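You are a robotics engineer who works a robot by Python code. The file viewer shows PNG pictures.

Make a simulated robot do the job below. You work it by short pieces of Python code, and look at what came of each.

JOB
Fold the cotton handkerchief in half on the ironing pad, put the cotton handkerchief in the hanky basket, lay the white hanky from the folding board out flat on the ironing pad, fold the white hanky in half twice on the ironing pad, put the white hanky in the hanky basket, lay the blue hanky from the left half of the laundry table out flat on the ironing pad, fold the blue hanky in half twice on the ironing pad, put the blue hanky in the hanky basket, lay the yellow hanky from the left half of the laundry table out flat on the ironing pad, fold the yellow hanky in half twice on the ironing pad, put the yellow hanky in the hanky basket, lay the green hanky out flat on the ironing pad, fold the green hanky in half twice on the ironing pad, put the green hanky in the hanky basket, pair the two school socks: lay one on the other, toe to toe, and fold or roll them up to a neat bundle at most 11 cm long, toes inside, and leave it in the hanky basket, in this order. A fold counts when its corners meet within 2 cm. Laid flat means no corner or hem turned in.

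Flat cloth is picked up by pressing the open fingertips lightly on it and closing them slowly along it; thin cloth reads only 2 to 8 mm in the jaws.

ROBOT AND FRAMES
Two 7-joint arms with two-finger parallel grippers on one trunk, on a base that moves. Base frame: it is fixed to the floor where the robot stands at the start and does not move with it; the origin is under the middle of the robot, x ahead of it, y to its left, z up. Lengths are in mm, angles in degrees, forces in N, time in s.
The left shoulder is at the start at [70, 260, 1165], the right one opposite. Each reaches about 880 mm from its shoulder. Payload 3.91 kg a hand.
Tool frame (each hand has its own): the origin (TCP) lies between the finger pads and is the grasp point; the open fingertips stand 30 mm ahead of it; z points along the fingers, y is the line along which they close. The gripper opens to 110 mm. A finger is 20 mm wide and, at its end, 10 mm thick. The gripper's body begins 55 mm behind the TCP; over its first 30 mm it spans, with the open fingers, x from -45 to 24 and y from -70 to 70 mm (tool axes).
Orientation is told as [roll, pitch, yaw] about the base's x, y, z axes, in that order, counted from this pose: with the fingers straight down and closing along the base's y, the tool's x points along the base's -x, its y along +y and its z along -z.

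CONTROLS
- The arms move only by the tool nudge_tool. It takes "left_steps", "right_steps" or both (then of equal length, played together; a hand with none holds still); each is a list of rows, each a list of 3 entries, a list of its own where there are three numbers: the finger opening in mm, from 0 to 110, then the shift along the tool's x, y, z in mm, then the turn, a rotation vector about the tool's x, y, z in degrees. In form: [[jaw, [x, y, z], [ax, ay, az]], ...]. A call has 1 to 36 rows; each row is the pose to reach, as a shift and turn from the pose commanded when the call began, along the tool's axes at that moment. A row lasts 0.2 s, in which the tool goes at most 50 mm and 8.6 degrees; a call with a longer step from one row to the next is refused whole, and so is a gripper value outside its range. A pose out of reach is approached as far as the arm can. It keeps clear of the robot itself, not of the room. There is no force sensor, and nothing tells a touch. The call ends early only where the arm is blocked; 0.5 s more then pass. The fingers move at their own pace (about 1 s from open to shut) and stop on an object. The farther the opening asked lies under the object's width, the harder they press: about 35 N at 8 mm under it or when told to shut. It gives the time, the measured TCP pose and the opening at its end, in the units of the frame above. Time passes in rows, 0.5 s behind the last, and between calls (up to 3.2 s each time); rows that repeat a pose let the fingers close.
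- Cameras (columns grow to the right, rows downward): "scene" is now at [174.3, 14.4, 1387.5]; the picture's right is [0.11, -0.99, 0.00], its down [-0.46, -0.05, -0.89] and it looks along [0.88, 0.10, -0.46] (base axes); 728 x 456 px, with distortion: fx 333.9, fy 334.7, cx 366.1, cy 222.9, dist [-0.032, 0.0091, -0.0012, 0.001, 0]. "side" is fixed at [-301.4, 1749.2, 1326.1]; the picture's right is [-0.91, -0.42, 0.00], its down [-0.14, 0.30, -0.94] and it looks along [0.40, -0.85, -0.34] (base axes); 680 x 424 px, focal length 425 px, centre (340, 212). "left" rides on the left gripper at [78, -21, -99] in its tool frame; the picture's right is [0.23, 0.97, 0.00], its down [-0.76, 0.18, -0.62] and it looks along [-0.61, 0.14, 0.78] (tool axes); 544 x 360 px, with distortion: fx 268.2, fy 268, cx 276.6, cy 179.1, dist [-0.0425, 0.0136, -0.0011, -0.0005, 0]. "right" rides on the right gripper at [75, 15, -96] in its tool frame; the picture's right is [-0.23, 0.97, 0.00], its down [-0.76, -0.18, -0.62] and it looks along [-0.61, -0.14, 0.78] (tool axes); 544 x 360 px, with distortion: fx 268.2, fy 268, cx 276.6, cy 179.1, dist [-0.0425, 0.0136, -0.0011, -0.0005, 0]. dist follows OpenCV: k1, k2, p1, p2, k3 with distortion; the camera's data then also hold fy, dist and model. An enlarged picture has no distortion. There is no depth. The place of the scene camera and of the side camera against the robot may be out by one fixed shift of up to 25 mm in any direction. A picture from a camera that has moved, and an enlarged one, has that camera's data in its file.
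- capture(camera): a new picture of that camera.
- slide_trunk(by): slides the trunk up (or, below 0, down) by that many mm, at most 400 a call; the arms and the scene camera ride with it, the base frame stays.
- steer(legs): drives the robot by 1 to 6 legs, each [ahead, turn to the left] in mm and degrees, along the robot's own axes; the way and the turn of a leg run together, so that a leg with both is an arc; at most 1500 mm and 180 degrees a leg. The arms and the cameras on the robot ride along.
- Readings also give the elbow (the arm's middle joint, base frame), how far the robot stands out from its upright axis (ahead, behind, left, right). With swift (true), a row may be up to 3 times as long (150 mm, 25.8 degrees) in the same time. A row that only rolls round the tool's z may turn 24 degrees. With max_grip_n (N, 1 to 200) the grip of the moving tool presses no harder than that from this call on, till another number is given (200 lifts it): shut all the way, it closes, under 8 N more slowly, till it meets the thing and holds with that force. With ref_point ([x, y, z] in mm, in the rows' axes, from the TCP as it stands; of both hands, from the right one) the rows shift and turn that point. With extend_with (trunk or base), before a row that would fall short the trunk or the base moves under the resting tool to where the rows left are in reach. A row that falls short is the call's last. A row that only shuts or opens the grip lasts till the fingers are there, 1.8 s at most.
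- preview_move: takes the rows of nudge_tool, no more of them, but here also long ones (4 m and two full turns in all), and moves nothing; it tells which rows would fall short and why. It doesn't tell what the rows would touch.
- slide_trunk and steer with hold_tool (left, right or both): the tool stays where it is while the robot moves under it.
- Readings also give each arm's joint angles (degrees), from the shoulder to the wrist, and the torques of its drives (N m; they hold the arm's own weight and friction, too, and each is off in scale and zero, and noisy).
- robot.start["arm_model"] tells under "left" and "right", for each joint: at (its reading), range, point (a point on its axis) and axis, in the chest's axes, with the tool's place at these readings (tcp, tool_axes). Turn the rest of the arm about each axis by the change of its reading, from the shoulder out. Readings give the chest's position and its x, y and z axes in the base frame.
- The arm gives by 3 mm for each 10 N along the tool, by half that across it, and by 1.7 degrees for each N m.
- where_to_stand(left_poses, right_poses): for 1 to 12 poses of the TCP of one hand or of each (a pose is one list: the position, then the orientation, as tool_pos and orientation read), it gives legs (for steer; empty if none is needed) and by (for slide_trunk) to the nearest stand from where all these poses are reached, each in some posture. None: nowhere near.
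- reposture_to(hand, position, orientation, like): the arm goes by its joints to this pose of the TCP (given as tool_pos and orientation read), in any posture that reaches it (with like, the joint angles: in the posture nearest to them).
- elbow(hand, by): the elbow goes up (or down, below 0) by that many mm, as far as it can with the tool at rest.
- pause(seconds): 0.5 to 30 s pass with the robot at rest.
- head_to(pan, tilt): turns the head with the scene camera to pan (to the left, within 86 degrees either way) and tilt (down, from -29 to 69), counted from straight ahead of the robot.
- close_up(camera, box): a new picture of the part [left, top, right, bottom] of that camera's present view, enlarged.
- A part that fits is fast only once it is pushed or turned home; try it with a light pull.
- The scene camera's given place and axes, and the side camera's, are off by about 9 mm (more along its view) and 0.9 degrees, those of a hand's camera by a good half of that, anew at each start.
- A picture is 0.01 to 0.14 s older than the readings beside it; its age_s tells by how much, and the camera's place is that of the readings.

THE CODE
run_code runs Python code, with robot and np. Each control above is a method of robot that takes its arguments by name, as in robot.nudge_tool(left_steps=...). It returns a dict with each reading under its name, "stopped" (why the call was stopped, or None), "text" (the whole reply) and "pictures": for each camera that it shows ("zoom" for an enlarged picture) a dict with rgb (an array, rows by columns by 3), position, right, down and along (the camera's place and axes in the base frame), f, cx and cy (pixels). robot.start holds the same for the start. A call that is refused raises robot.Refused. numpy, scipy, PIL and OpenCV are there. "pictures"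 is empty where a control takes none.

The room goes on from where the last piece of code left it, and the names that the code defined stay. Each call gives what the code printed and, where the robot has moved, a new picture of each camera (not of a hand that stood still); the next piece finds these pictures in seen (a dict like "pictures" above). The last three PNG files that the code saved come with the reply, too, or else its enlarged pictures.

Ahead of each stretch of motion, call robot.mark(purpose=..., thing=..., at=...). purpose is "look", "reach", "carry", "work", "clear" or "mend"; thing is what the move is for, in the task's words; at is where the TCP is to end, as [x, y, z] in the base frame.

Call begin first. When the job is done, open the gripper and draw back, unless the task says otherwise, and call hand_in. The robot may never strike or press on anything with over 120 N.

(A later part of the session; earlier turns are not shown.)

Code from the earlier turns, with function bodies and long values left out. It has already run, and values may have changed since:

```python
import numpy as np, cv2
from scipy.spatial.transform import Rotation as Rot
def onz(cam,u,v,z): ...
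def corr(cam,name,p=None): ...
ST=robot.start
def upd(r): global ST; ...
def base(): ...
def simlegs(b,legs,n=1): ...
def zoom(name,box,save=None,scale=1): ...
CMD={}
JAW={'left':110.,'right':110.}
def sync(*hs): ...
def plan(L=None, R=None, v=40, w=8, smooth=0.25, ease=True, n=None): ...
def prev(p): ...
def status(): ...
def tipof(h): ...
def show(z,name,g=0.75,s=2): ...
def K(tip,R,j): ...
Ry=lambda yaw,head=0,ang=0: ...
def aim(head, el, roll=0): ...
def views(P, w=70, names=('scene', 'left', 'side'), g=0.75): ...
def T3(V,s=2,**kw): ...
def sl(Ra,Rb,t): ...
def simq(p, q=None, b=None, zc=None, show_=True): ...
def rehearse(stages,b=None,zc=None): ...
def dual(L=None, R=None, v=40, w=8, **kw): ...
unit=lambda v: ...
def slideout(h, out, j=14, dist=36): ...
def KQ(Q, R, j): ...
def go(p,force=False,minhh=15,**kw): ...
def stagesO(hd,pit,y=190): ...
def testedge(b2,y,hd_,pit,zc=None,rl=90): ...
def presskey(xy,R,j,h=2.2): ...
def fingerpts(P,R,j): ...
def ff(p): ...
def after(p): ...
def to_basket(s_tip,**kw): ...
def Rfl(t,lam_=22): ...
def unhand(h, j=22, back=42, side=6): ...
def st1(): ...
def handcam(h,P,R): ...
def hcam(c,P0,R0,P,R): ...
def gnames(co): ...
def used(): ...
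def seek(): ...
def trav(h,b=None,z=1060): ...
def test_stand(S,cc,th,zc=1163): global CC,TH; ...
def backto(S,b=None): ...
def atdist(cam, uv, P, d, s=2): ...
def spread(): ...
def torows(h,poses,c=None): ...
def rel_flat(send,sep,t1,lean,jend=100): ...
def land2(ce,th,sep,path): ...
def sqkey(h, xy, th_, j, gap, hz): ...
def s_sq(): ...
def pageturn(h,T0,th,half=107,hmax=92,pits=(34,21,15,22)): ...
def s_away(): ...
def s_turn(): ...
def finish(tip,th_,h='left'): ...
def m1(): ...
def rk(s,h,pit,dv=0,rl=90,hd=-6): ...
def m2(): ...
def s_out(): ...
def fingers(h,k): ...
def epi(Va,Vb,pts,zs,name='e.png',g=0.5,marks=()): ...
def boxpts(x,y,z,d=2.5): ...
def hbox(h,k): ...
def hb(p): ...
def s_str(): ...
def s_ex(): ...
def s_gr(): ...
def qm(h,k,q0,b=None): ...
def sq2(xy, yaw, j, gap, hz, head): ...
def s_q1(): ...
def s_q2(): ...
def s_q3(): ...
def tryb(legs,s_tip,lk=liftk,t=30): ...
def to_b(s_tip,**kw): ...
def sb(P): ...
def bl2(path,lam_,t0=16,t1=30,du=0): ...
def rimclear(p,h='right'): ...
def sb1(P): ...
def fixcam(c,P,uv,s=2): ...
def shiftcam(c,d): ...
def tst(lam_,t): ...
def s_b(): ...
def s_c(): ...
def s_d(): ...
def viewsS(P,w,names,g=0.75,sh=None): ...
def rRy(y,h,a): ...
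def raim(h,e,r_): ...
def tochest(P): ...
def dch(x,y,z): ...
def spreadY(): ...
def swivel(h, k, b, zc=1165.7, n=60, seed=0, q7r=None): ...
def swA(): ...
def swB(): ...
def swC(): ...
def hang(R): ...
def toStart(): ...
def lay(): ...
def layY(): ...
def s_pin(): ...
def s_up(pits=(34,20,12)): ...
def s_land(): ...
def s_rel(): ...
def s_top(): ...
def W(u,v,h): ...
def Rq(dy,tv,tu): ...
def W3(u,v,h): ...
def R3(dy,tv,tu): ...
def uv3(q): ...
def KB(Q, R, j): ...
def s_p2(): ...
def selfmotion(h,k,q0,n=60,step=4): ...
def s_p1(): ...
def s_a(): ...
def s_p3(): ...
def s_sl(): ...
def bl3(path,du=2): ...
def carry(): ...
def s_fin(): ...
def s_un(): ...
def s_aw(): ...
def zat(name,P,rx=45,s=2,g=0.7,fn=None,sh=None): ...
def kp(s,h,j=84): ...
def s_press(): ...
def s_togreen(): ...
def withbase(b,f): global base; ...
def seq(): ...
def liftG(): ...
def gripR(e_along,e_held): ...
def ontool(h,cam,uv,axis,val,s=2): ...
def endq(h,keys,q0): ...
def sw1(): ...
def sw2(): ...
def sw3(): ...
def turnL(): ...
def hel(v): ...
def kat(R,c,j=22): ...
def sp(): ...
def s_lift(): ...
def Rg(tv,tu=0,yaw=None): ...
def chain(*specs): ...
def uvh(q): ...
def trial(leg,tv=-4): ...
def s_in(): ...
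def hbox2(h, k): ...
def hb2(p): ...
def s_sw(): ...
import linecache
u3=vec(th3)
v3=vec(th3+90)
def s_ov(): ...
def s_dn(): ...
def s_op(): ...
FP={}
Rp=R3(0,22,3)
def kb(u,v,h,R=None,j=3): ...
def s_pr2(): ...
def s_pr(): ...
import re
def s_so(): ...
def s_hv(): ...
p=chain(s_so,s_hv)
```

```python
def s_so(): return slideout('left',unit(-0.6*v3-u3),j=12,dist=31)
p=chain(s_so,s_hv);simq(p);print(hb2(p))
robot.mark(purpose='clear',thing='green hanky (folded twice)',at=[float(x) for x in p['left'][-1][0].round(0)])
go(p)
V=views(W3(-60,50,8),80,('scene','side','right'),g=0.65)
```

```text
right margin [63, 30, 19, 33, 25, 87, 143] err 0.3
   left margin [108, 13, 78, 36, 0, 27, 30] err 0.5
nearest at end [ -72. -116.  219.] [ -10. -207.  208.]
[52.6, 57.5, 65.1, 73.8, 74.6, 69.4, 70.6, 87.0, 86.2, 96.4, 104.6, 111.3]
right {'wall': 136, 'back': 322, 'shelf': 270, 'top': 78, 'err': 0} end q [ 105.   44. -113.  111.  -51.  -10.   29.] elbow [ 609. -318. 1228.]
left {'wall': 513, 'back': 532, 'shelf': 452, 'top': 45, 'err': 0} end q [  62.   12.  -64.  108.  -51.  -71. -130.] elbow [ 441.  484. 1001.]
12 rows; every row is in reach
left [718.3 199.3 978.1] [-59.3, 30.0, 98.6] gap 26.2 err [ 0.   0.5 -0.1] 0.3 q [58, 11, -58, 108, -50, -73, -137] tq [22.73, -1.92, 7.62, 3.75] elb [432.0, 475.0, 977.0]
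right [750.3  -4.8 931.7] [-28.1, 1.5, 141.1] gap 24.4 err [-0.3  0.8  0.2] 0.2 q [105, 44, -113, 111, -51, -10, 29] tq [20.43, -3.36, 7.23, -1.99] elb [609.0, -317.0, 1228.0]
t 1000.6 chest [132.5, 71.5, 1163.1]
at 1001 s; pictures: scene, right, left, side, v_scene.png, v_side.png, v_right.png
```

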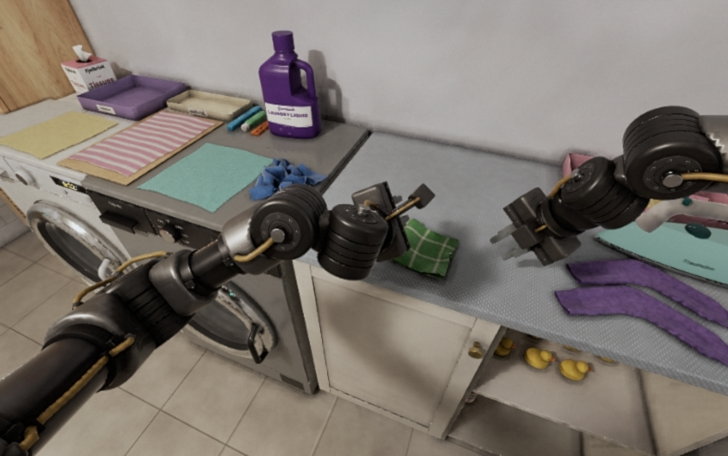

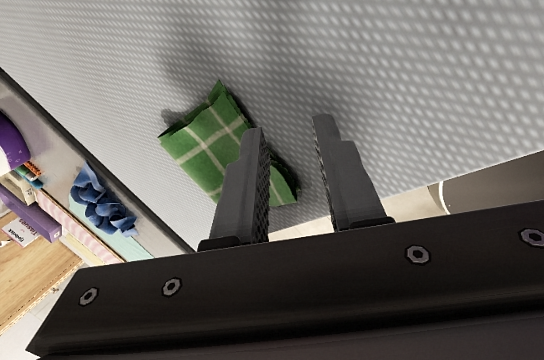

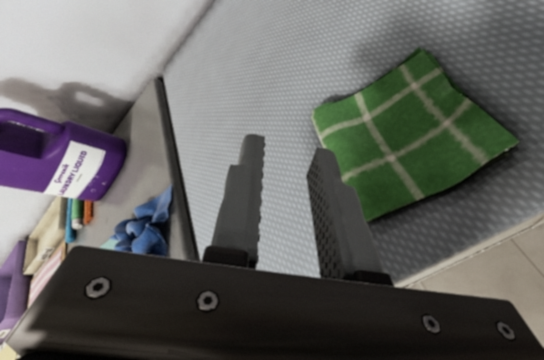

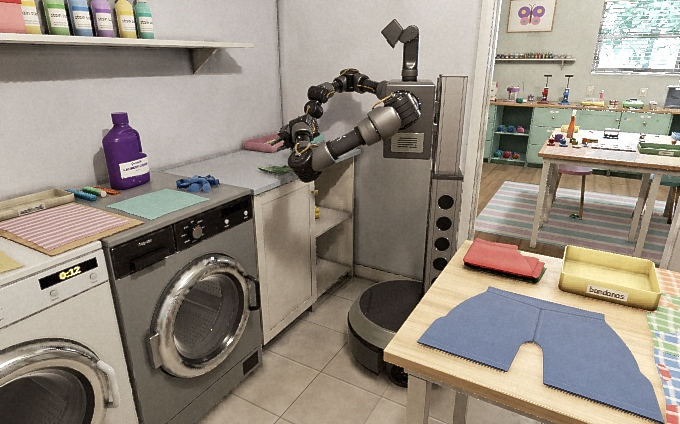

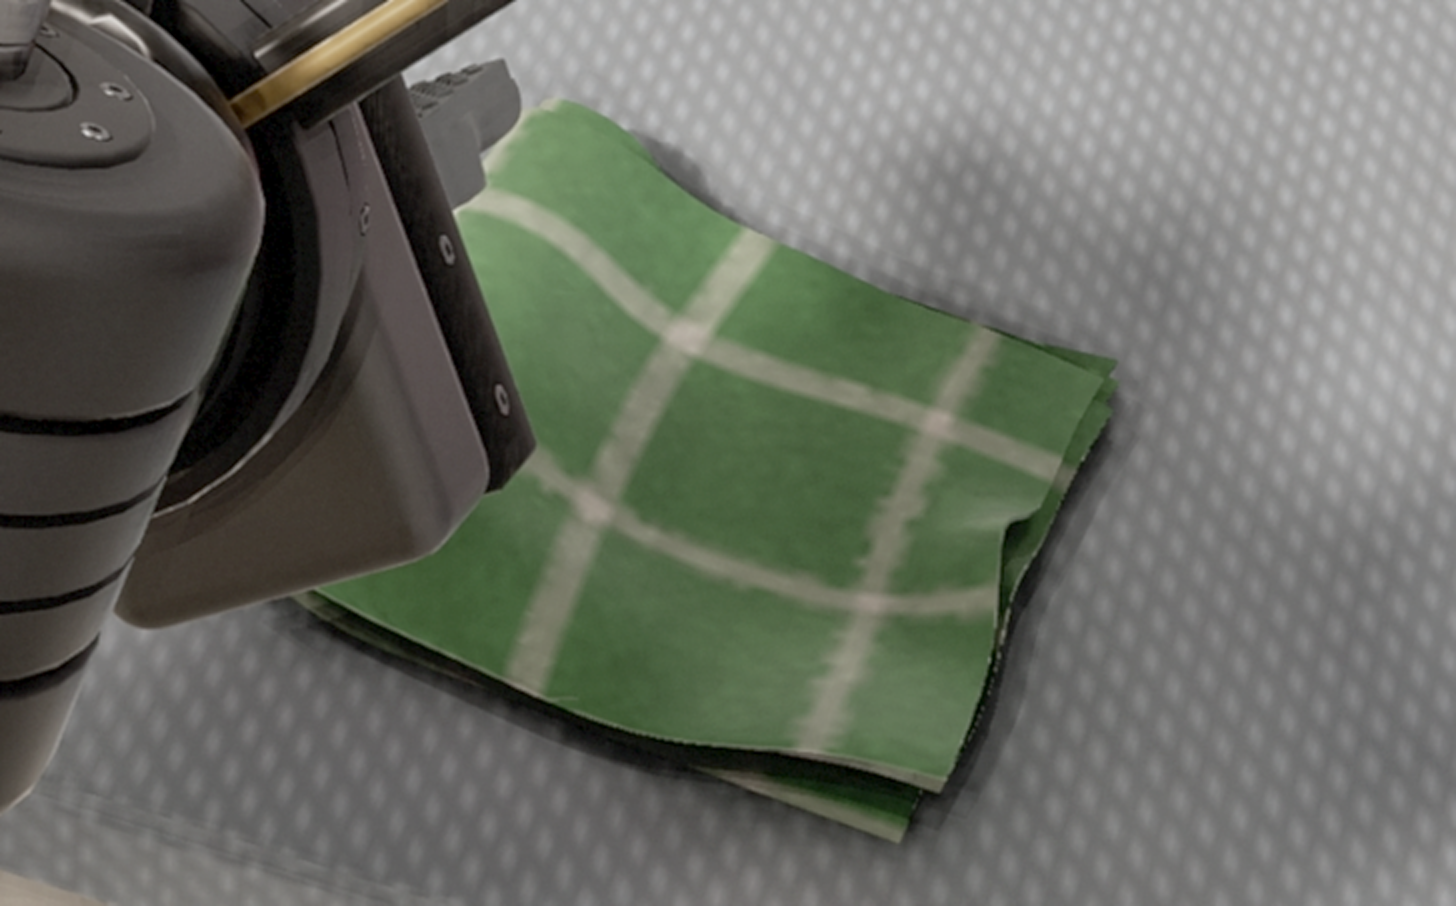

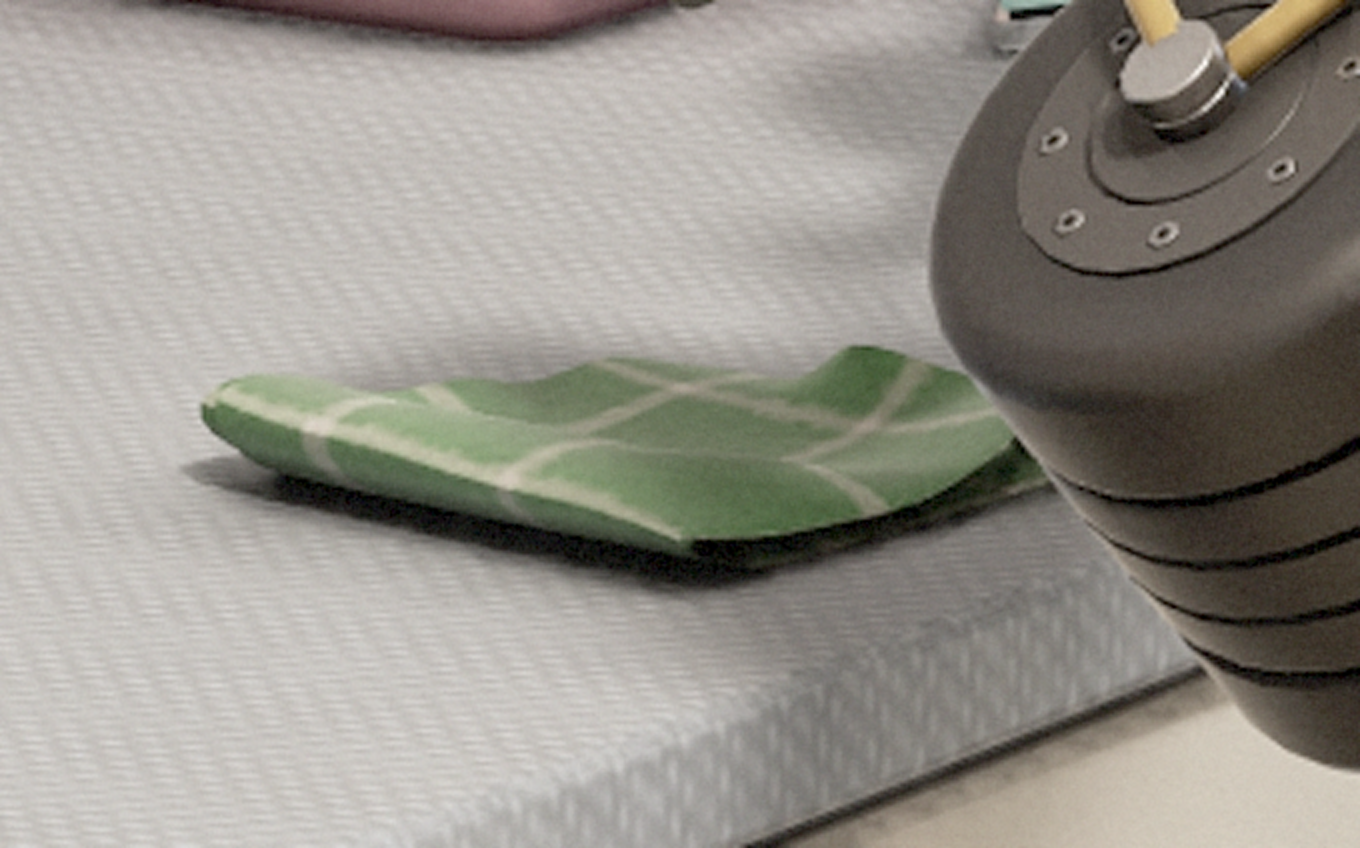

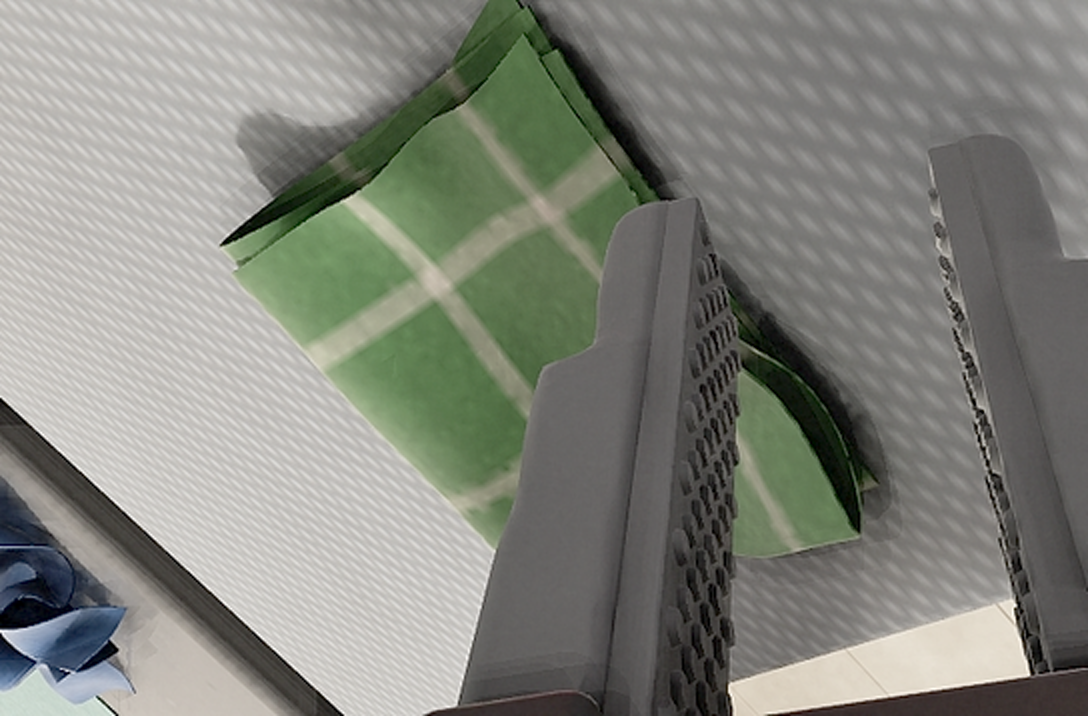

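```python
cl=corr(zoom('left',[300,35,540,228]),'left');show(cl,'l.png',0.6,2);V['left']=cl
for nm,kw in[('upper near',dict(scene=(942,793),right=(860,537))),('lower near',dict(scene=(900,842),right=(878,485))),('top far',dict(scene=(1103,377),right=(526,34))),('inner far',dict(scene=(1112,410),right=(556,48))),('low2',dict(scene=(1116,381),right=(531,8))),('fold far',dict(scene=(557,100),side=(222,385),right=(236,268))),('s25 near',dict(scene=(817,752),right=(790,549))),('s75 near',dict(scene=(523,688),side=(877,512))),('cross',dict(scene=(595,512),side=(795,462))),('crossb',dict(scene=(870,604),side=(870,432)))]:
    q,e=T3(V,**kw);FP[nm]=q;print(nm,q,uv3(q),e)
print(uv3(onz(V['scene'],1117/2,360/2,840.5)))
print(np.linalg.norm(FP['upper near']-FP['lower near']))
```

```text
upper near [705.1  94.1 856.1] [-122.1   -2.7   16.1] [1.5, 1.5]
lower near [706.8  98.  839.5] [-121.     1.4   -0.5] [1.0, 1.0]
top far [818.7  75.4 843.4] [-7.  -3.4  3.4] [0.0, 0.0]
inner far [812.8  73.2 842.1] [-12.5  -6.5   2.1] [0.5, 0.5]
low2 [821.3  72.7 840.6] [-4.  -5.7  0.6] [0.1, 0.1]
fold far [845.2 182.4 859.9] [  2.5 106.4  19.9] [1.3, 2.7, 2.6]
s25 near [709.5 114.3 854.7] [-120.9   17.9   14.7] [2.0, 2.0]
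s75 near [717.5 161.6 844.4] [-120.4   65.9    4.4] [1.3, 1.3]
cross [744.  155.  853.5] [-93.2  63.5  13.5] [4.4, 4.4]
crossb [752.3 108.8 844.3] [-77.8  19.2   4.3] [0.9, 0.9]
[ 1.7 -4.4  0.5]
17.136510730017374
at 1001 s; pictures: l.png
```

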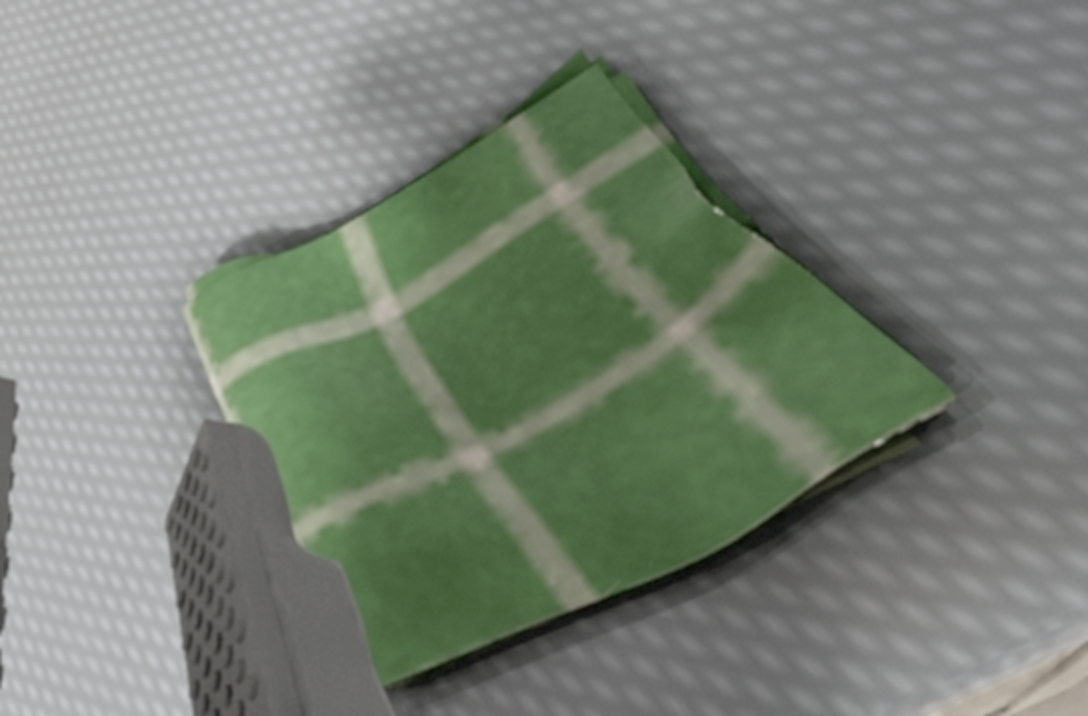

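```python
q0=np.array(ST['left_joint angles'],float)
o=selfmotion('left',CMD['left'],q0,n=90);print(len(o),o[-1],o[len(o)//2])
qe=[x for x in o if x[1][2]<=977+335][-1];print(qe)
Rp=aim(40,-56,90);Ru=Ry(171,0,7)
pc=W3(-110,22,0)
def s_a(): return dual(L=[K((770,222,950),sl(CMD['left'][1],Ru,0.6),34),K((780,235,915),Ru,38)],R=[KB((724,62,890),sl(CMD['right'][1],Rp,0.7),24),KB((pc[0]+1,pc[1]+1,872),Rp,22)],v=26,w=8)
def s_p1(): return plan(R=[KB((pc[0]+0.5,pc[1],853),Rp,22),KB((pc[0],pc[1]-1.5,843.0),Rp,22)],v=14,smooth=0.15)
def s_p2(): k=KB((pc[0],pc[1]-1.5,843.0),Rp,22);return {'right':[k,k]}
def s_p3(): return dual(L=[K((779,220,905),Ru,38),K((776,162,878),Ru,38)],R=[KB((pc[0]-3,pc[1]-5,868),Rp,22),KQ((672,100,876),aim(34,-52,90),36),KQ((636,112,864),aim(28,-52,90),48)],v=22)
def s_pr(): return dual(L=[presskey((775,144),Ru,38,14),presskey((775,143),Ru,38,1.4)],R=[KQ((622,120,852),aim(30,-50,90),48)],v=14)
def s_sl(): return dual(L=[presskey((743,143),Ry(177,0,4),38,1.4),presskey((711,143),Ry(183,0,1),38,1.4)],R=[KQ((606,126,842),aim(30,-49,90),48)],v=9)
hd=29;Rk=aim(hd,-41,90)
def s_sc(): return plan(L=[presskey((711.5,143),Ry(-177,180,a),38,1.5) for a in(6,10,11,11,11)],R=[KQ((638,135,830),Rk,44),KQ((659,145,831),Rk,38),KQ((661,146,838),Rk,32),KQ((662.5,147,846),Rk,26),KQ((667,149,851),Rk,20)],v=13,w=6,smooth=0.15)
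svq=ST['left_joint angles'];ST['left_joint angles']=qe[0].tolist()
try:
    rehearse([('a',s_a),('p1',s_p1),('p2',s_p2),('p3',s_p3),('pr',s_pr),('sl',s_sl),('sc',s_sc)])
finally: ST['left_joint angles']=svq
p=chain(s_a,s_p1,s_p2,s_p3,s_pr,s_sl,s_sc);print(hb(p));print(pc)
```

```text
37 (array([ 123.,  -13., -145.,  110.,  -25.,  -50.,  -54.]), array([ 467.,  326., 1337.])) (array([  93.,   11., -103.,  109.,  -47.,  -60.,  -90.]), array([ 482.,  481., 1179.]))
(array([ 116.,   -5., -134.,  109.,  -32.,  -53.,  -64.]), array([ 478.,  384., 1307.]))
a 11 rows, hh 15
left {'wall': 653, 'back': 382, 'shelf': 317, 'top': 96, 'err': 0} end q [ 104.  -18. -131.   40.  -63.   38.  -50.] elbow [ 501.  302. 1230.]
right {'wall': 141, 'back': 432, 'shelf': 336, 'top': 71, 'err': 0} end q [ 100.   26. -111.  111.  -53.  -26.   56.] elbow [ 645. -197. 1213.]
   left margin [54, 5, 15, 36, 21, 67, 113] err 0.3
   right margin [65, 49, 34, 29, 31, 89, 116] err 0.4
p1 4 rows, hh 17
right {'wall': 259, 'back': 487, 'shelf': 344, 'top': 42, 'err': 0} end q [  96.   26. -112.  110.  -50.  -29.   53.] elbow [ 647. -198. 1191.]
   right margin [71, 49, 35, 34, 32, 86, 117] err 0.2
p2 2 rows, hh 29
right {'wall': 259, 'back': 488, 'shelf': 350, 'top': 42, 'err': 0} end q [  96.   26. -112.  110.  -50.  -29.   53.] elbow [ 647. -198. 1191.]
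   right margin [74, 49, 35, 34, 34, 86, 119] err 0.0
p3 7 rows, hh 10
left {'wall': 623, 'back': 380, 'shelf': 319, 'top': 112, 'err': 10} end q [ 101.  -23. -130.   42.  -58.   33.  -41.] elbow [ 500.  270. 1210.]
right {'wall': 254, 'back': 489, 'shelf': 329, 'top': 53, 'err': 0} end q [ 103.   12. -116.  128.  -72.  -41.  103.] elbow [ 640. -110. 1234.]
   left margin [65, 0, 7, 34, 21, 73, 123] err 10.4
   right margin [67, 35, 31, 16, 12, 74, 69] err 0.4
pr 5 rows, hh 53
left {'wall': 605, 'back': 379, 'shelf': 345, 'top': 76, 'err': 28} end q [  95.  -23. -123.   38.  -65.   27.  -47.] elbow [ 502.  269. 1175.]
right {'wall': 315, 'back': 520, 'shelf': 330, 'top': 105, 'err': 0} end q [ 101.    9. -118.  130.  -73.  -46.  107.] elbow [ 638.  -88. 1222.]
   left margin [71, 0, 20, 36, 19, 84, 125] err 27.6
   right margin [67, 32, 29, 14, 11, 69, 65] err 0.2
sl 8 rows, hh 41
left {'wall': 595, 'back': 383, 'shelf': 361, 'top': 77, 'err': 26} end q [  96.  -23. -119.   44.  -70.   25.  -32.] elbow [ 501.  267. 1185.]
right {'wall': 325, 'back': 524, 'shelf': 336, 'top': 105, 'err': 0} end q [ 101.    3. -121.  131.  -77.  -49.  116.] elbow [ 631.  -54. 1217.]
   left margin [74, 0, 24, 36, 14, 89, 125] err 26.2
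   right margin [69, 26, 26, 13, 7, 66, 56] err 0.1
sc 7 rows, hh 21
left {'wall': 597, 'back': 407, 'shelf': 370, 'top': 78, 'err': 34} end q [ 103.  -23. -141.   53.  -46.   52.  -14.] elbow [ 499.  274. 1218.]
right {'wall': 329, 'back': 522, 'shelf': 345, 'top': 65, 'err': 0} end q [  98.    7. -121.  123.  -71.  -57.  104.] elbow [ 639.  -78. 1198.]
   left margin [67, 0, 6, 43, 15, 63, 141] err 34.3
   right margin [70, 25, 22, 14, 6, 55, 54] err 0.2
nearest at end [703. 161. 871.] [688. 152. 874.]
[90, 73, 66, 64, 43, 25, 20, 17, 12, 6, 3, 6, 12, 17, 20, 20, 20, 9, 2, 11, 22, 28, 34, 40, 42, 47, 52, 56, 57, 54, 50, 46, 42, 37, 34, 31, 30, 30, 31, 32, 22, 15, 18, 18]
[720.92917223 116.63100462 840.        ]
at 1001 s; pictures: none, as the robot has not moved
```

```python
Ru=Ry(173,0,6)
def s_a(): return dual(L=[K((770,235,950),sl(CMD['left'][1],Ru,0.6),34),K((780,255,915),Ru,38)],R=[KB((724,62,890),sl(CMD['right'][1],Rp,0.7),24),KB((pc[0]+1,pc[1]+1,872),Rp,22)],v=26,w=8)
def s_p3(): return dual(L=[K((779,245,905),Ru,38),K((776,170,878),Ru,38)],R=[KB((pc[0]-3,pc[1]-6,868),Rp,22),KQ((672,100,876),aim(34,-52,90),36),KQ((636,112,864),aim(28,-52,90),48)],v=22)
b0=base()
def trial(leg):
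    sv=dict(CMD),dict(JAW);q={h:np.array(ST[h+'_joint angles'],float) for h in CMD}
    try:
        for b in simlegs(b0,[leg],6): q=simq({h:[(*CMD[h],0)] for h in CMD},q,b=b,show_=False)
        print('== base',b.round(0),q['left'].round(0),q['right'].round(0))
        gb=globals()['base'];globals()['base']=lambda:b
        try: o=selfmotion('left',CMD['left'],q['left'],n=90)
        finally: globals()['base']=gb
        qe=[x for x in o if x[1][2]<=1320][-1];print(qe);q['left']=qe[0]
        for nm,f in [('a',s_a),('p1',s_p1),('p3',s_p3),('pr',s_pr),('sl',s_sl),('sc',s_sc)]:
            p=f();print(' ',nm);q=simq(p,q,b=b)
            for h in p: CMD[h]=p[h][-1][:2];JAW[h]=p[h][-1][2]
    finally: CMD.update(sv[0]);JAW.update(sv[1])
for leg in([0,-9],[0,-11],[35,-10]): trial(leg)
print(hb(chain(s_a,s_p1,s_p2,s_p3,s_pr,s_sl,s_sc)))
```

```text
== base [132.  72.   7.] [  44.   10.  -33.  116.  -74.  -81. -134.] [ 103.   31. -111.  102.  -49.   -6.   25.]
(array([  46.,    9.,  -34.,  116.,  -82.,  -81., -125.]), array([454., 415., 922.]))
  a
   left margin [101, 0, 134, 30, 0, 0, 0] err 28.2
   right margin [67, 37, 36, 39, 33, 93, 123] err 0.3
  p1
   right margin [73, 37, 37, 44, 34, 91, 124] err 0.1
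  p3
   left margin [117, 6, 132, 65, 75, 0, 0] err 25.2
   right margin [70, 29, 36, 25, 17, 76, 83] err 0.4
  pr
   left margin [116, 4, 129, 61, 83, 1, 2] err 0.2
   right margin [70, 27, 35, 23, 16, 71, 81] err 0.1
  sl
   left margin [106, 4, 128, 62, 75, 0, 4] err 28.4
   right margin [72, 24, 33, 22, 13, 68, 75] err 0.1
  sc
   left margin [107, 0, 131, 39, 68, 0, 0] err 39.6
   right margin [73, 24, 30, 23, 14, 57, 75] err 0.2
== base [132.  72.   5.] [  39.    4.  -21.  118.  -81.  -84. -140.] [ 103.   28. -111.   99.  -49.   -4.   24.]
(array([  39.,    3.,  -20.,  118.,  -84.,  -85., -138.]), array([438., 369., 886.]))
  a
   left margin [100, 0, 138, 27, 1, 0, 0] err 34.9
   right margin [68, 35, 37, 41, 34, 94, 125] err 0.3
  p1
   right margin [73, 35, 37, 46, 34, 92, 125] err 0.1
  p3
   left margin [117, 8, 132, 68, 75, 0, 0] err 31.8
   right margin [71, 28, 37, 27, 18, 77, 86] err 0.4
  pr
   left margin [115, 6, 130, 64, 84, 0, 2] err 5.4
   right margin [71, 26, 36, 25, 18, 72, 84] err 0.1
  sl
   left margin [104, 5, 129, 63, 75, 0, 4] err 33.9
   right margin [73, 23, 34, 24, 15, 69, 79] err 0.0
  sc
   left margin [93, 2, 133, 0, 0, 0, 20] err 47.9
   right margin [74, 23, 31, 25, 16, 58, 79] err 0.5
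== base [167.  78.   6.] [  29.   -7.  -11.  124.  -77.  -90. -160.] [ 104.   32. -111.  109.  -50.   -9.   29.]
(array([  29.,  -10.,   -7.,  124.,  -83.,  -90., -159.]), array([422., 292., 852.]))
  a
   left margin [94, 0, 133, 21, 5, 0, 0] err 58.8
   right margin [67, 37, 36, 32, 31, 90, 117] err 0.3
  p1
   right margin [72, 37, 36, 37, 32, 87, 118] err 0.2
  p3
   left margin [110, 8, 128, 60, 76, 0, 0] err 49.2
   right margin [68, 25, 34, 19, 13, 75, 72] err 0.5
  pr
   left margin [110, 5, 124, 66, 77, 0, 1] err 23.8
   right margin [68, 22, 32, 18, 12, 70, 69] err 0.1
  sl
   left margin [98, 5, 127, 55, 76, 0, 6] err 47.5
   right margin [70, 17, 30, 17, 9, 67, 61] err 0.1
  sc
   left margin [99, 2, 129, 56, 76, 0, 20] err 69.8
   right margin [71, 17, 26, 17, 8, 56, 60] err 0.2
nearest at end [703. 161. 871.] [688. 152. 874.]
[92, 77, 71, 75, 58, 43, 34, 33, 32, 28, 23, 21, 23, 28, 33, 35, 35, 35, 23, 15, 23, 32, 37, 40, 44, 46, 51, 56, 58, 59, 57, 53, 48, 44, 40, 37, 33, 31, 30, 30, 31, 32, 22, 15, 18, 18]
at 1001 s; pictures: none, as the robot has not moved
```

```python
def trial(leg,zmax=1312):
    sv=dict(CMD),dict(JAW);q={h:np.array(ST[h+'_joint angles'],float) for h in CMD}
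    try:
        o=selfmotion('left',CMD['left'],q['left'],n=90);q['left']=[x for x in o if x[1][2]<=zmax][-1][0]
        for b in simlegs(b0,[leg],6): q=simq({h:[(*CMD[h],0)] for h in CMD},q,b=b,show_=False)
        print('== base',b.round(0),q['left'].round(0),q['right'].round(0))
        for nm,f in [('a',s_a),('p1',s_p1),('p3',s_p3),('pr',s_pr),('sl',s_sl),('sc',s_sc)]:
            p=f();print(' ',nm);q=simq(p,q,b=b)
            for h in p: CMD[h]=p[h][-1][:2];JAW[h]=p[h][-1][2]
    finally: CMD.update(sv[0]);JAW.update(sv[1])
for leg in([0,-9],[0,-11]): trial(leg)
```

```text
== base [132.  72.   7.] [ 117.    2. -137.  118.  -43.  -58.  -52.] [ 103.   31. -111.  102.  -49.   -6.   25.]
  a
   left margin [51, 24, 12, 27, 25, 62, 124] err 0.4
   right margin [67, 37, 36, 39, 33, 93, 123] err 0.3
  p1
   right margin [73, 37, 37, 44, 34, 91, 124] err 0.1
  p3
   left margin [62, 14, 18, 54, 25, 87, 135] err 0.4
   right margin [70, 29, 36, 25, 17, 76, 83] err 0.4
  pr
   left margin [67, 9, 17, 49, 25, 87, 139] err 0.3
   right margin [70, 27, 35, 23, 16, 71, 81] err 0.1
  sl
   left margin [69, 10, 18, 50, 21, 88, 141] err 0.4
   right margin [72, 24, 33, 22, 13, 68, 75] err 0.1
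  sc
   left margin [69, 6, 14, 42, 16, 68, 142] err 0.4
   right margin [73, 24, 30, 23, 14, 57, 75] err 0.2
== base [132.  72.   5.] [ 117.    3. -137.  120.  -45.  -59.  -48.] [ 103.   28. -111.   99.  -49.   -4.   24.]
  a
   left margin [51, 26, 11, 25, 26, 61, 127] err 0.4
   right margin [68, 35, 37, 41, 34, 94, 125] err 0.3
  p1
   right margin [73, 35, 37, 46, 34, 92, 125] err 0.1
  p3
   left margin [61, 17, 18, 59, 26, 88, 137] err 0.3
   right margin [71, 28, 37, 27, 18, 77, 86] err 0.4
  pr
   left margin [66, 13, 18, 54, 26, 89, 142] err 0.2
   right margin [71, 26, 36, 25, 18, 72, 84] err 0.1
  sl
   left margin [68, 14, 18, 55, 22, 90, 143] err 0.3
   right margin [73, 23, 34, 24, 15, 69, 79] err 0.0
  sc
   left margin [69, 10, 16, 48, 17, 72, 145] err 0.3
   right margin [74, 23, 31, 25, 16, 58, 79] err 0.5
at 1001 s; pictures: none, as the robot has not moved
```

```python
robot.mark(purpose='reach',thing='green hanky (folded)',at=[775,143,872])
r=upd(robot.elbow(hand='left',by=335));print(r['stopped']);status()
r=upd(robot.steer(legs=[[0,-10]],hold_tool='both'));sync();print(r['stopped'],base());status()
V=views(W3(-60,50,8),80,('left','right'),g=0.65)
```

```text
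None
left [718.2 199.6 977.7] [-59.5, 30.1, 98.4] gap 26.2 err [-0.1  0.8 -0.5] 0.1 q [115, -4, -134, 110, -32, -53, -64] tq [22.49, 3.55, 6.06, -2.07] elb [479.0, 386.0, 1305.0]
right [750.5  -4.3 931.6] [-28.0, 1.5, 141.2] gap 24.4 err [-0.1  1.3  0.1] 0.2 q [105, 44, -113, 111, -51, -10, 29] tq [19.55, -2.46, 7.45, -1.43] elb [610.0, -317.0, 1228.0]
t 1002.8 chest [132.8, 72.1, 1163.7]
None [132.6         71.6          5.61253283]
left [718.8 199.2 977.9] [-59.4, 30.2, 98.3] gap 26.2 err [0. 0. 0.] 0.0 q [117, 3, -137, 119, -43, -59, -51] tq [22.84, 1.53, 4.76, -0.39] elb [523.0, 371.0, 1316.0]
right [750.6  -5.  932. ] [-28.0, 1.6, 141.2] gap 24.4 err [0. 0. 0.] 0.0 q [103, 29, -111, 100, -49, -5, 25] tq [22.84, -1.12, 7.86, -2.06] elb [579.0, -306.0, 1229.0]
t 1005.6 chest [132.6, 71.6, 1163.5]
at 1006 s; pictures: scene, side, v_left.png, v_right.png
```

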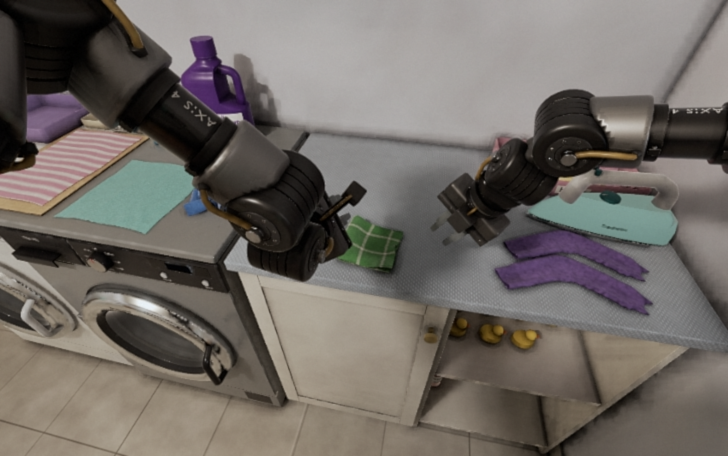

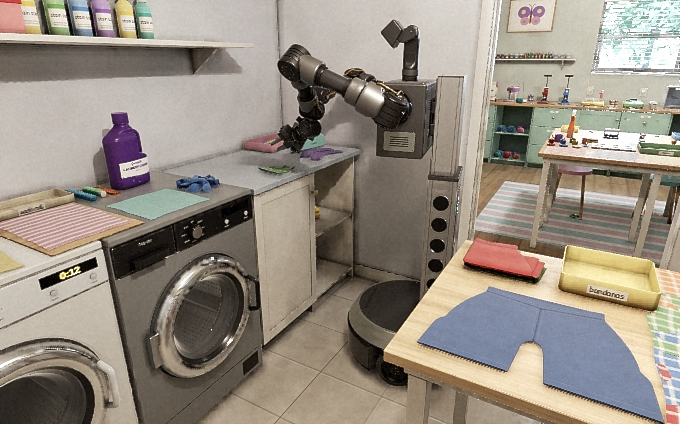

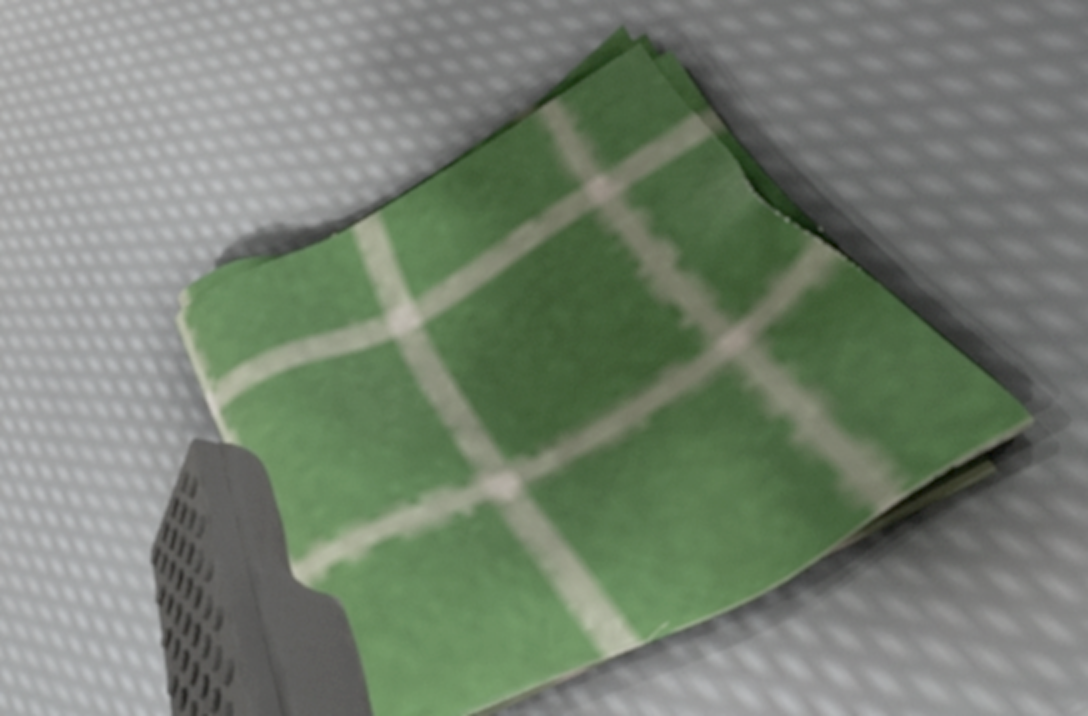

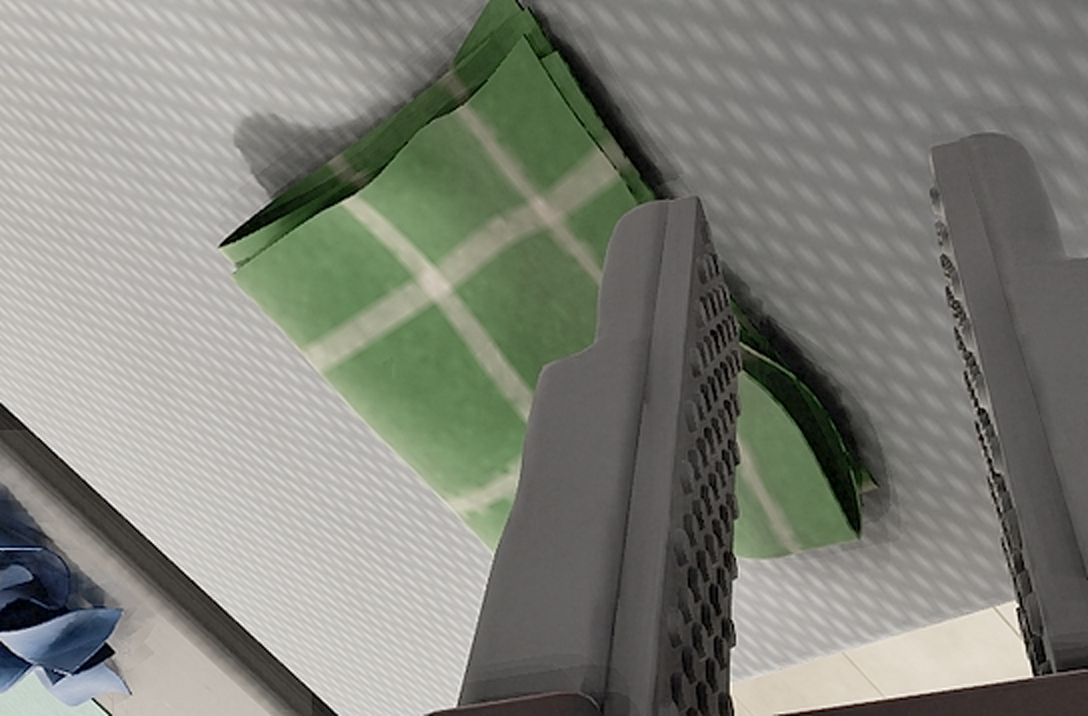

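```python
pc=W3(-110,19,0)
p=chain(s_a,s_p1,s_p2,s_p3);h_=hb(p);print(h_);simq(p)
assert min(h_)>12
robot.mark(purpose='work',thing='green hanky: press the folded corner flat',at=[float(x) for x in s_p2()['right'][-1][0].round(0)])
go(p,minhh=5)
V=views(W3(-85,30,8),60,('side','left','right'),g=0.65)
```

```text
nearest at end [711. 106. 992.] [666. 101. 989.]
[92, 77, 71, 75, 59, 44, 35, 35, 34, 30, 26, 24, 26, 31, 36, 38, 38, 38, 26, 17, 24, 32, 37, 40, 44]
   right margin [67, 29, 36, 26, 17, 76, 84] err 0.4
   left margin [51, 16, 11, 26, 25, 61, 124] err 0.4
right {'wall': 149, 'back': 431, 'shelf': 342, 'top': 42, 'err': 0} end q [ 100.    6. -111.  118.  -67.  -39.   88.] elbow [ 602. -151. 1216.]
left {'wall': 629, 'back': 378, 'shelf': 308, 'top': 95, 'err': 0} end q [ 105.   -7. -128.   59.  -59.   27.  -32.] elbow [ 547.  301. 1239.]
25 rows; every row is in reach
left [772.9 169.9 908. ] [-0.6, 6.1, 173.0] gap 38.2 err [ 0.  -0.1  0.2] 0.2 q [102, -6, -120, 56, -66, 22, -38] tq [26.53, 2.48, 5.12, -2.58] elb [550.0, 307.0, 1223.0]
right [636.5 111.1 902.3] [-38.1, 0.2, 117.9] gap 48.4 err [ 0.1 -1.1 -0.1] 0.2 q [99, 6, -110, 118, -68, -39, 88] tq [19.9, 1.15, 6.7, -0.89] elb [603.0, -151.0, 1214.0]
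t 1011.8 chest [132.6, 71.5, 1163.6]
at 1012 s; pictures: scene, right, left, side, v_side.png, v_left.png, v_right.png
```

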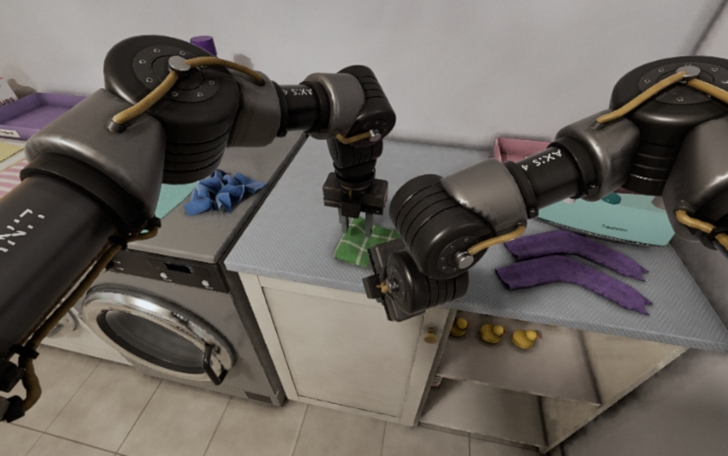

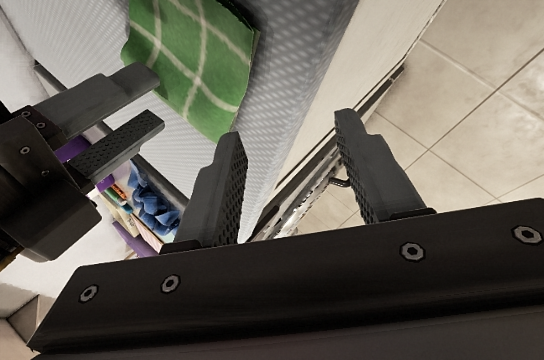

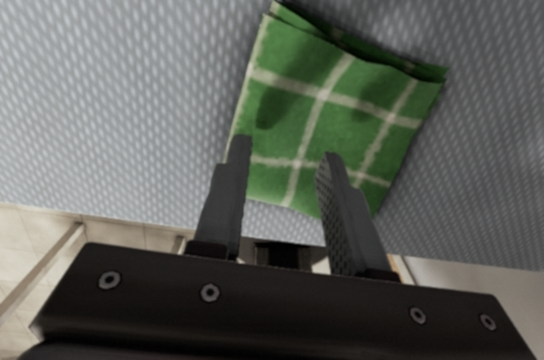

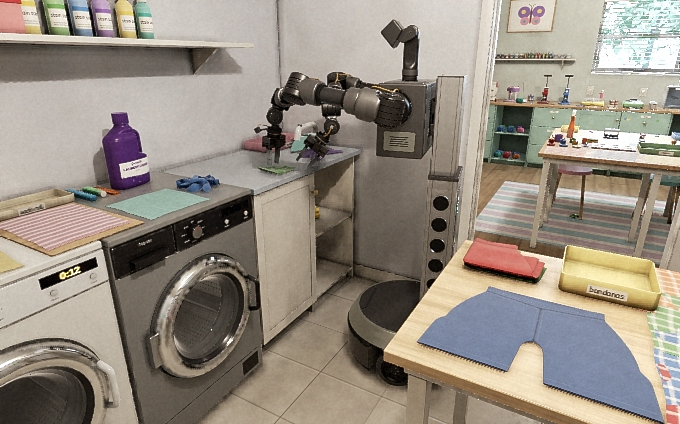

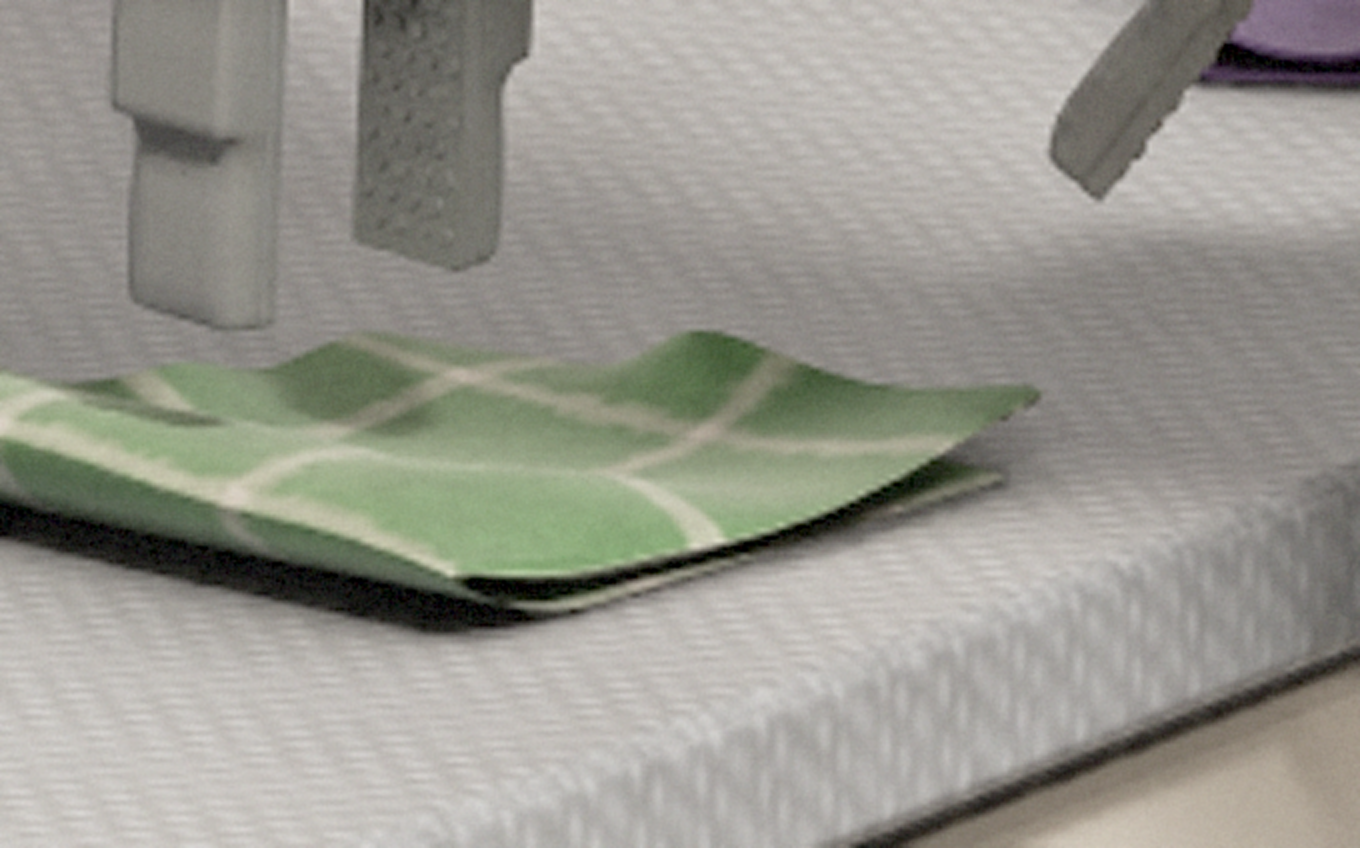

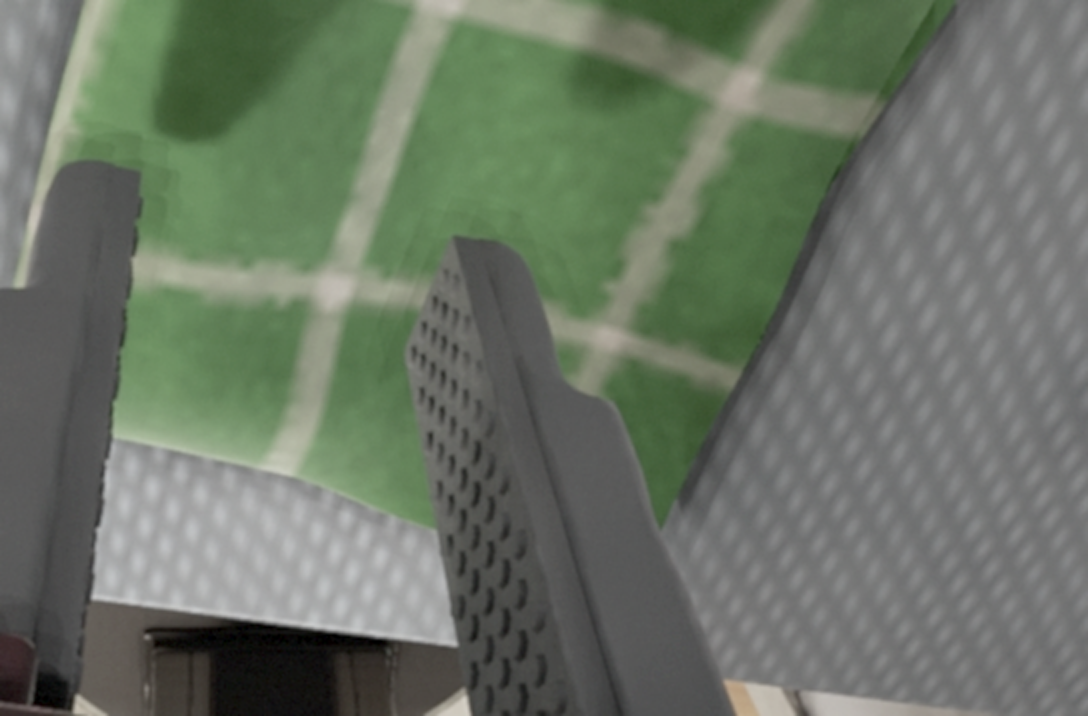

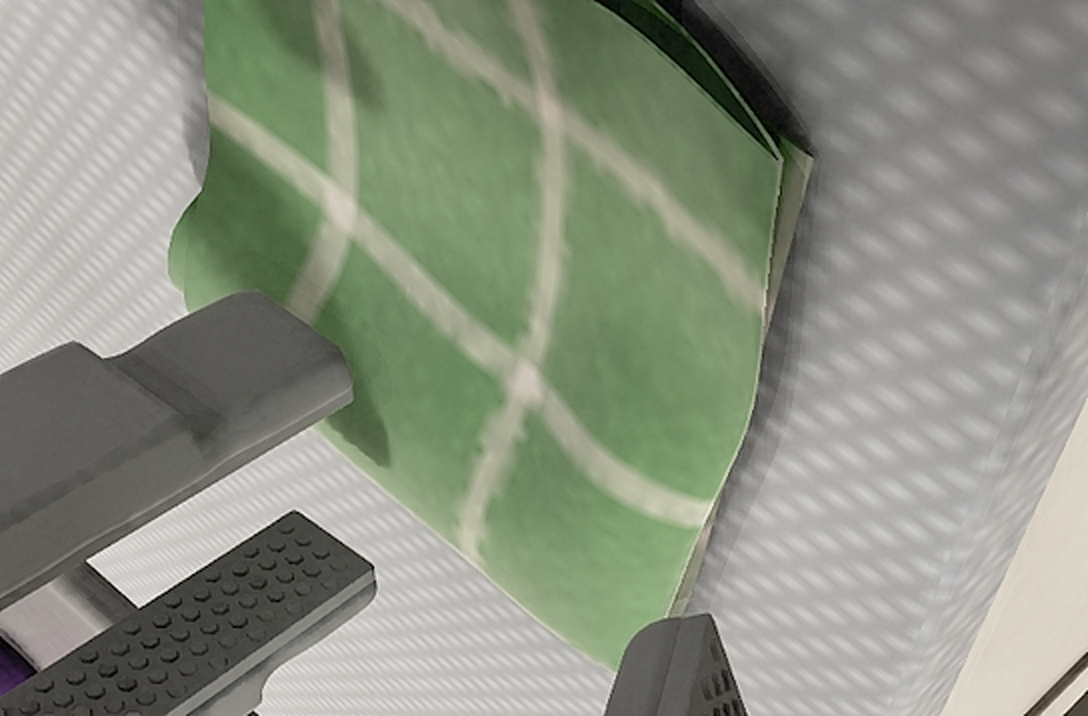

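```python
for nm,kw in[('upper near',dict(side=(1040,397),right=(781,160))),('lower near',dict(side=(1003,481),right=(814,155))),('s25 near',dict(side=(945,443),right=(760,300))),('s75 near',dict(side=(712,540),right=(708,510),left=(283,472))),('cross',dict(side=(622,472),right=(527,385),left=(335,290))),('crossb',dict(side=(703,435),right=(550,112),left=(610,340))),('cross far',dict(side=(340,430),right=(343,212),left=(440,5)))]:
    q,e=T3(V,**kw);FP[nm]=q;print(nm,q,uv3(q),e)
print(np.linalg.norm(FP['upper near']-FP['lower near']))
```

```text
upper near [703.6  94.1 851.8] [-123.6   -3.    11.8] [0.6, 0.6]
lower near [707.6  98.8 839.9] [-1.204e+02  2.300e+00 -1.000e-01] [0.6, 0.6]
s25 near [707.  115.3 849.3] [-123.5   18.5    9.3] [0.7, 0.7]
s75 near [717.5 160.6 845. ] [-120.3   64.9    5. ] [1.5, 1.1, 1.4]
cross [749.6 151.8 848.7] [-87.2  61.2   8.7] [8.5, 3.8, 7.4]
crossb [750.8 109.7 845.3] [-79.4  19.8   5.3] [1.3, 1.0, 1.2]
cross far [798.2 145.3 848.1] [-38.2  62.4   8.1] [5.4, 1.2, 5.1]
13.405222862750156
at 1012 s; pictures: none, as the robot has not moved
```

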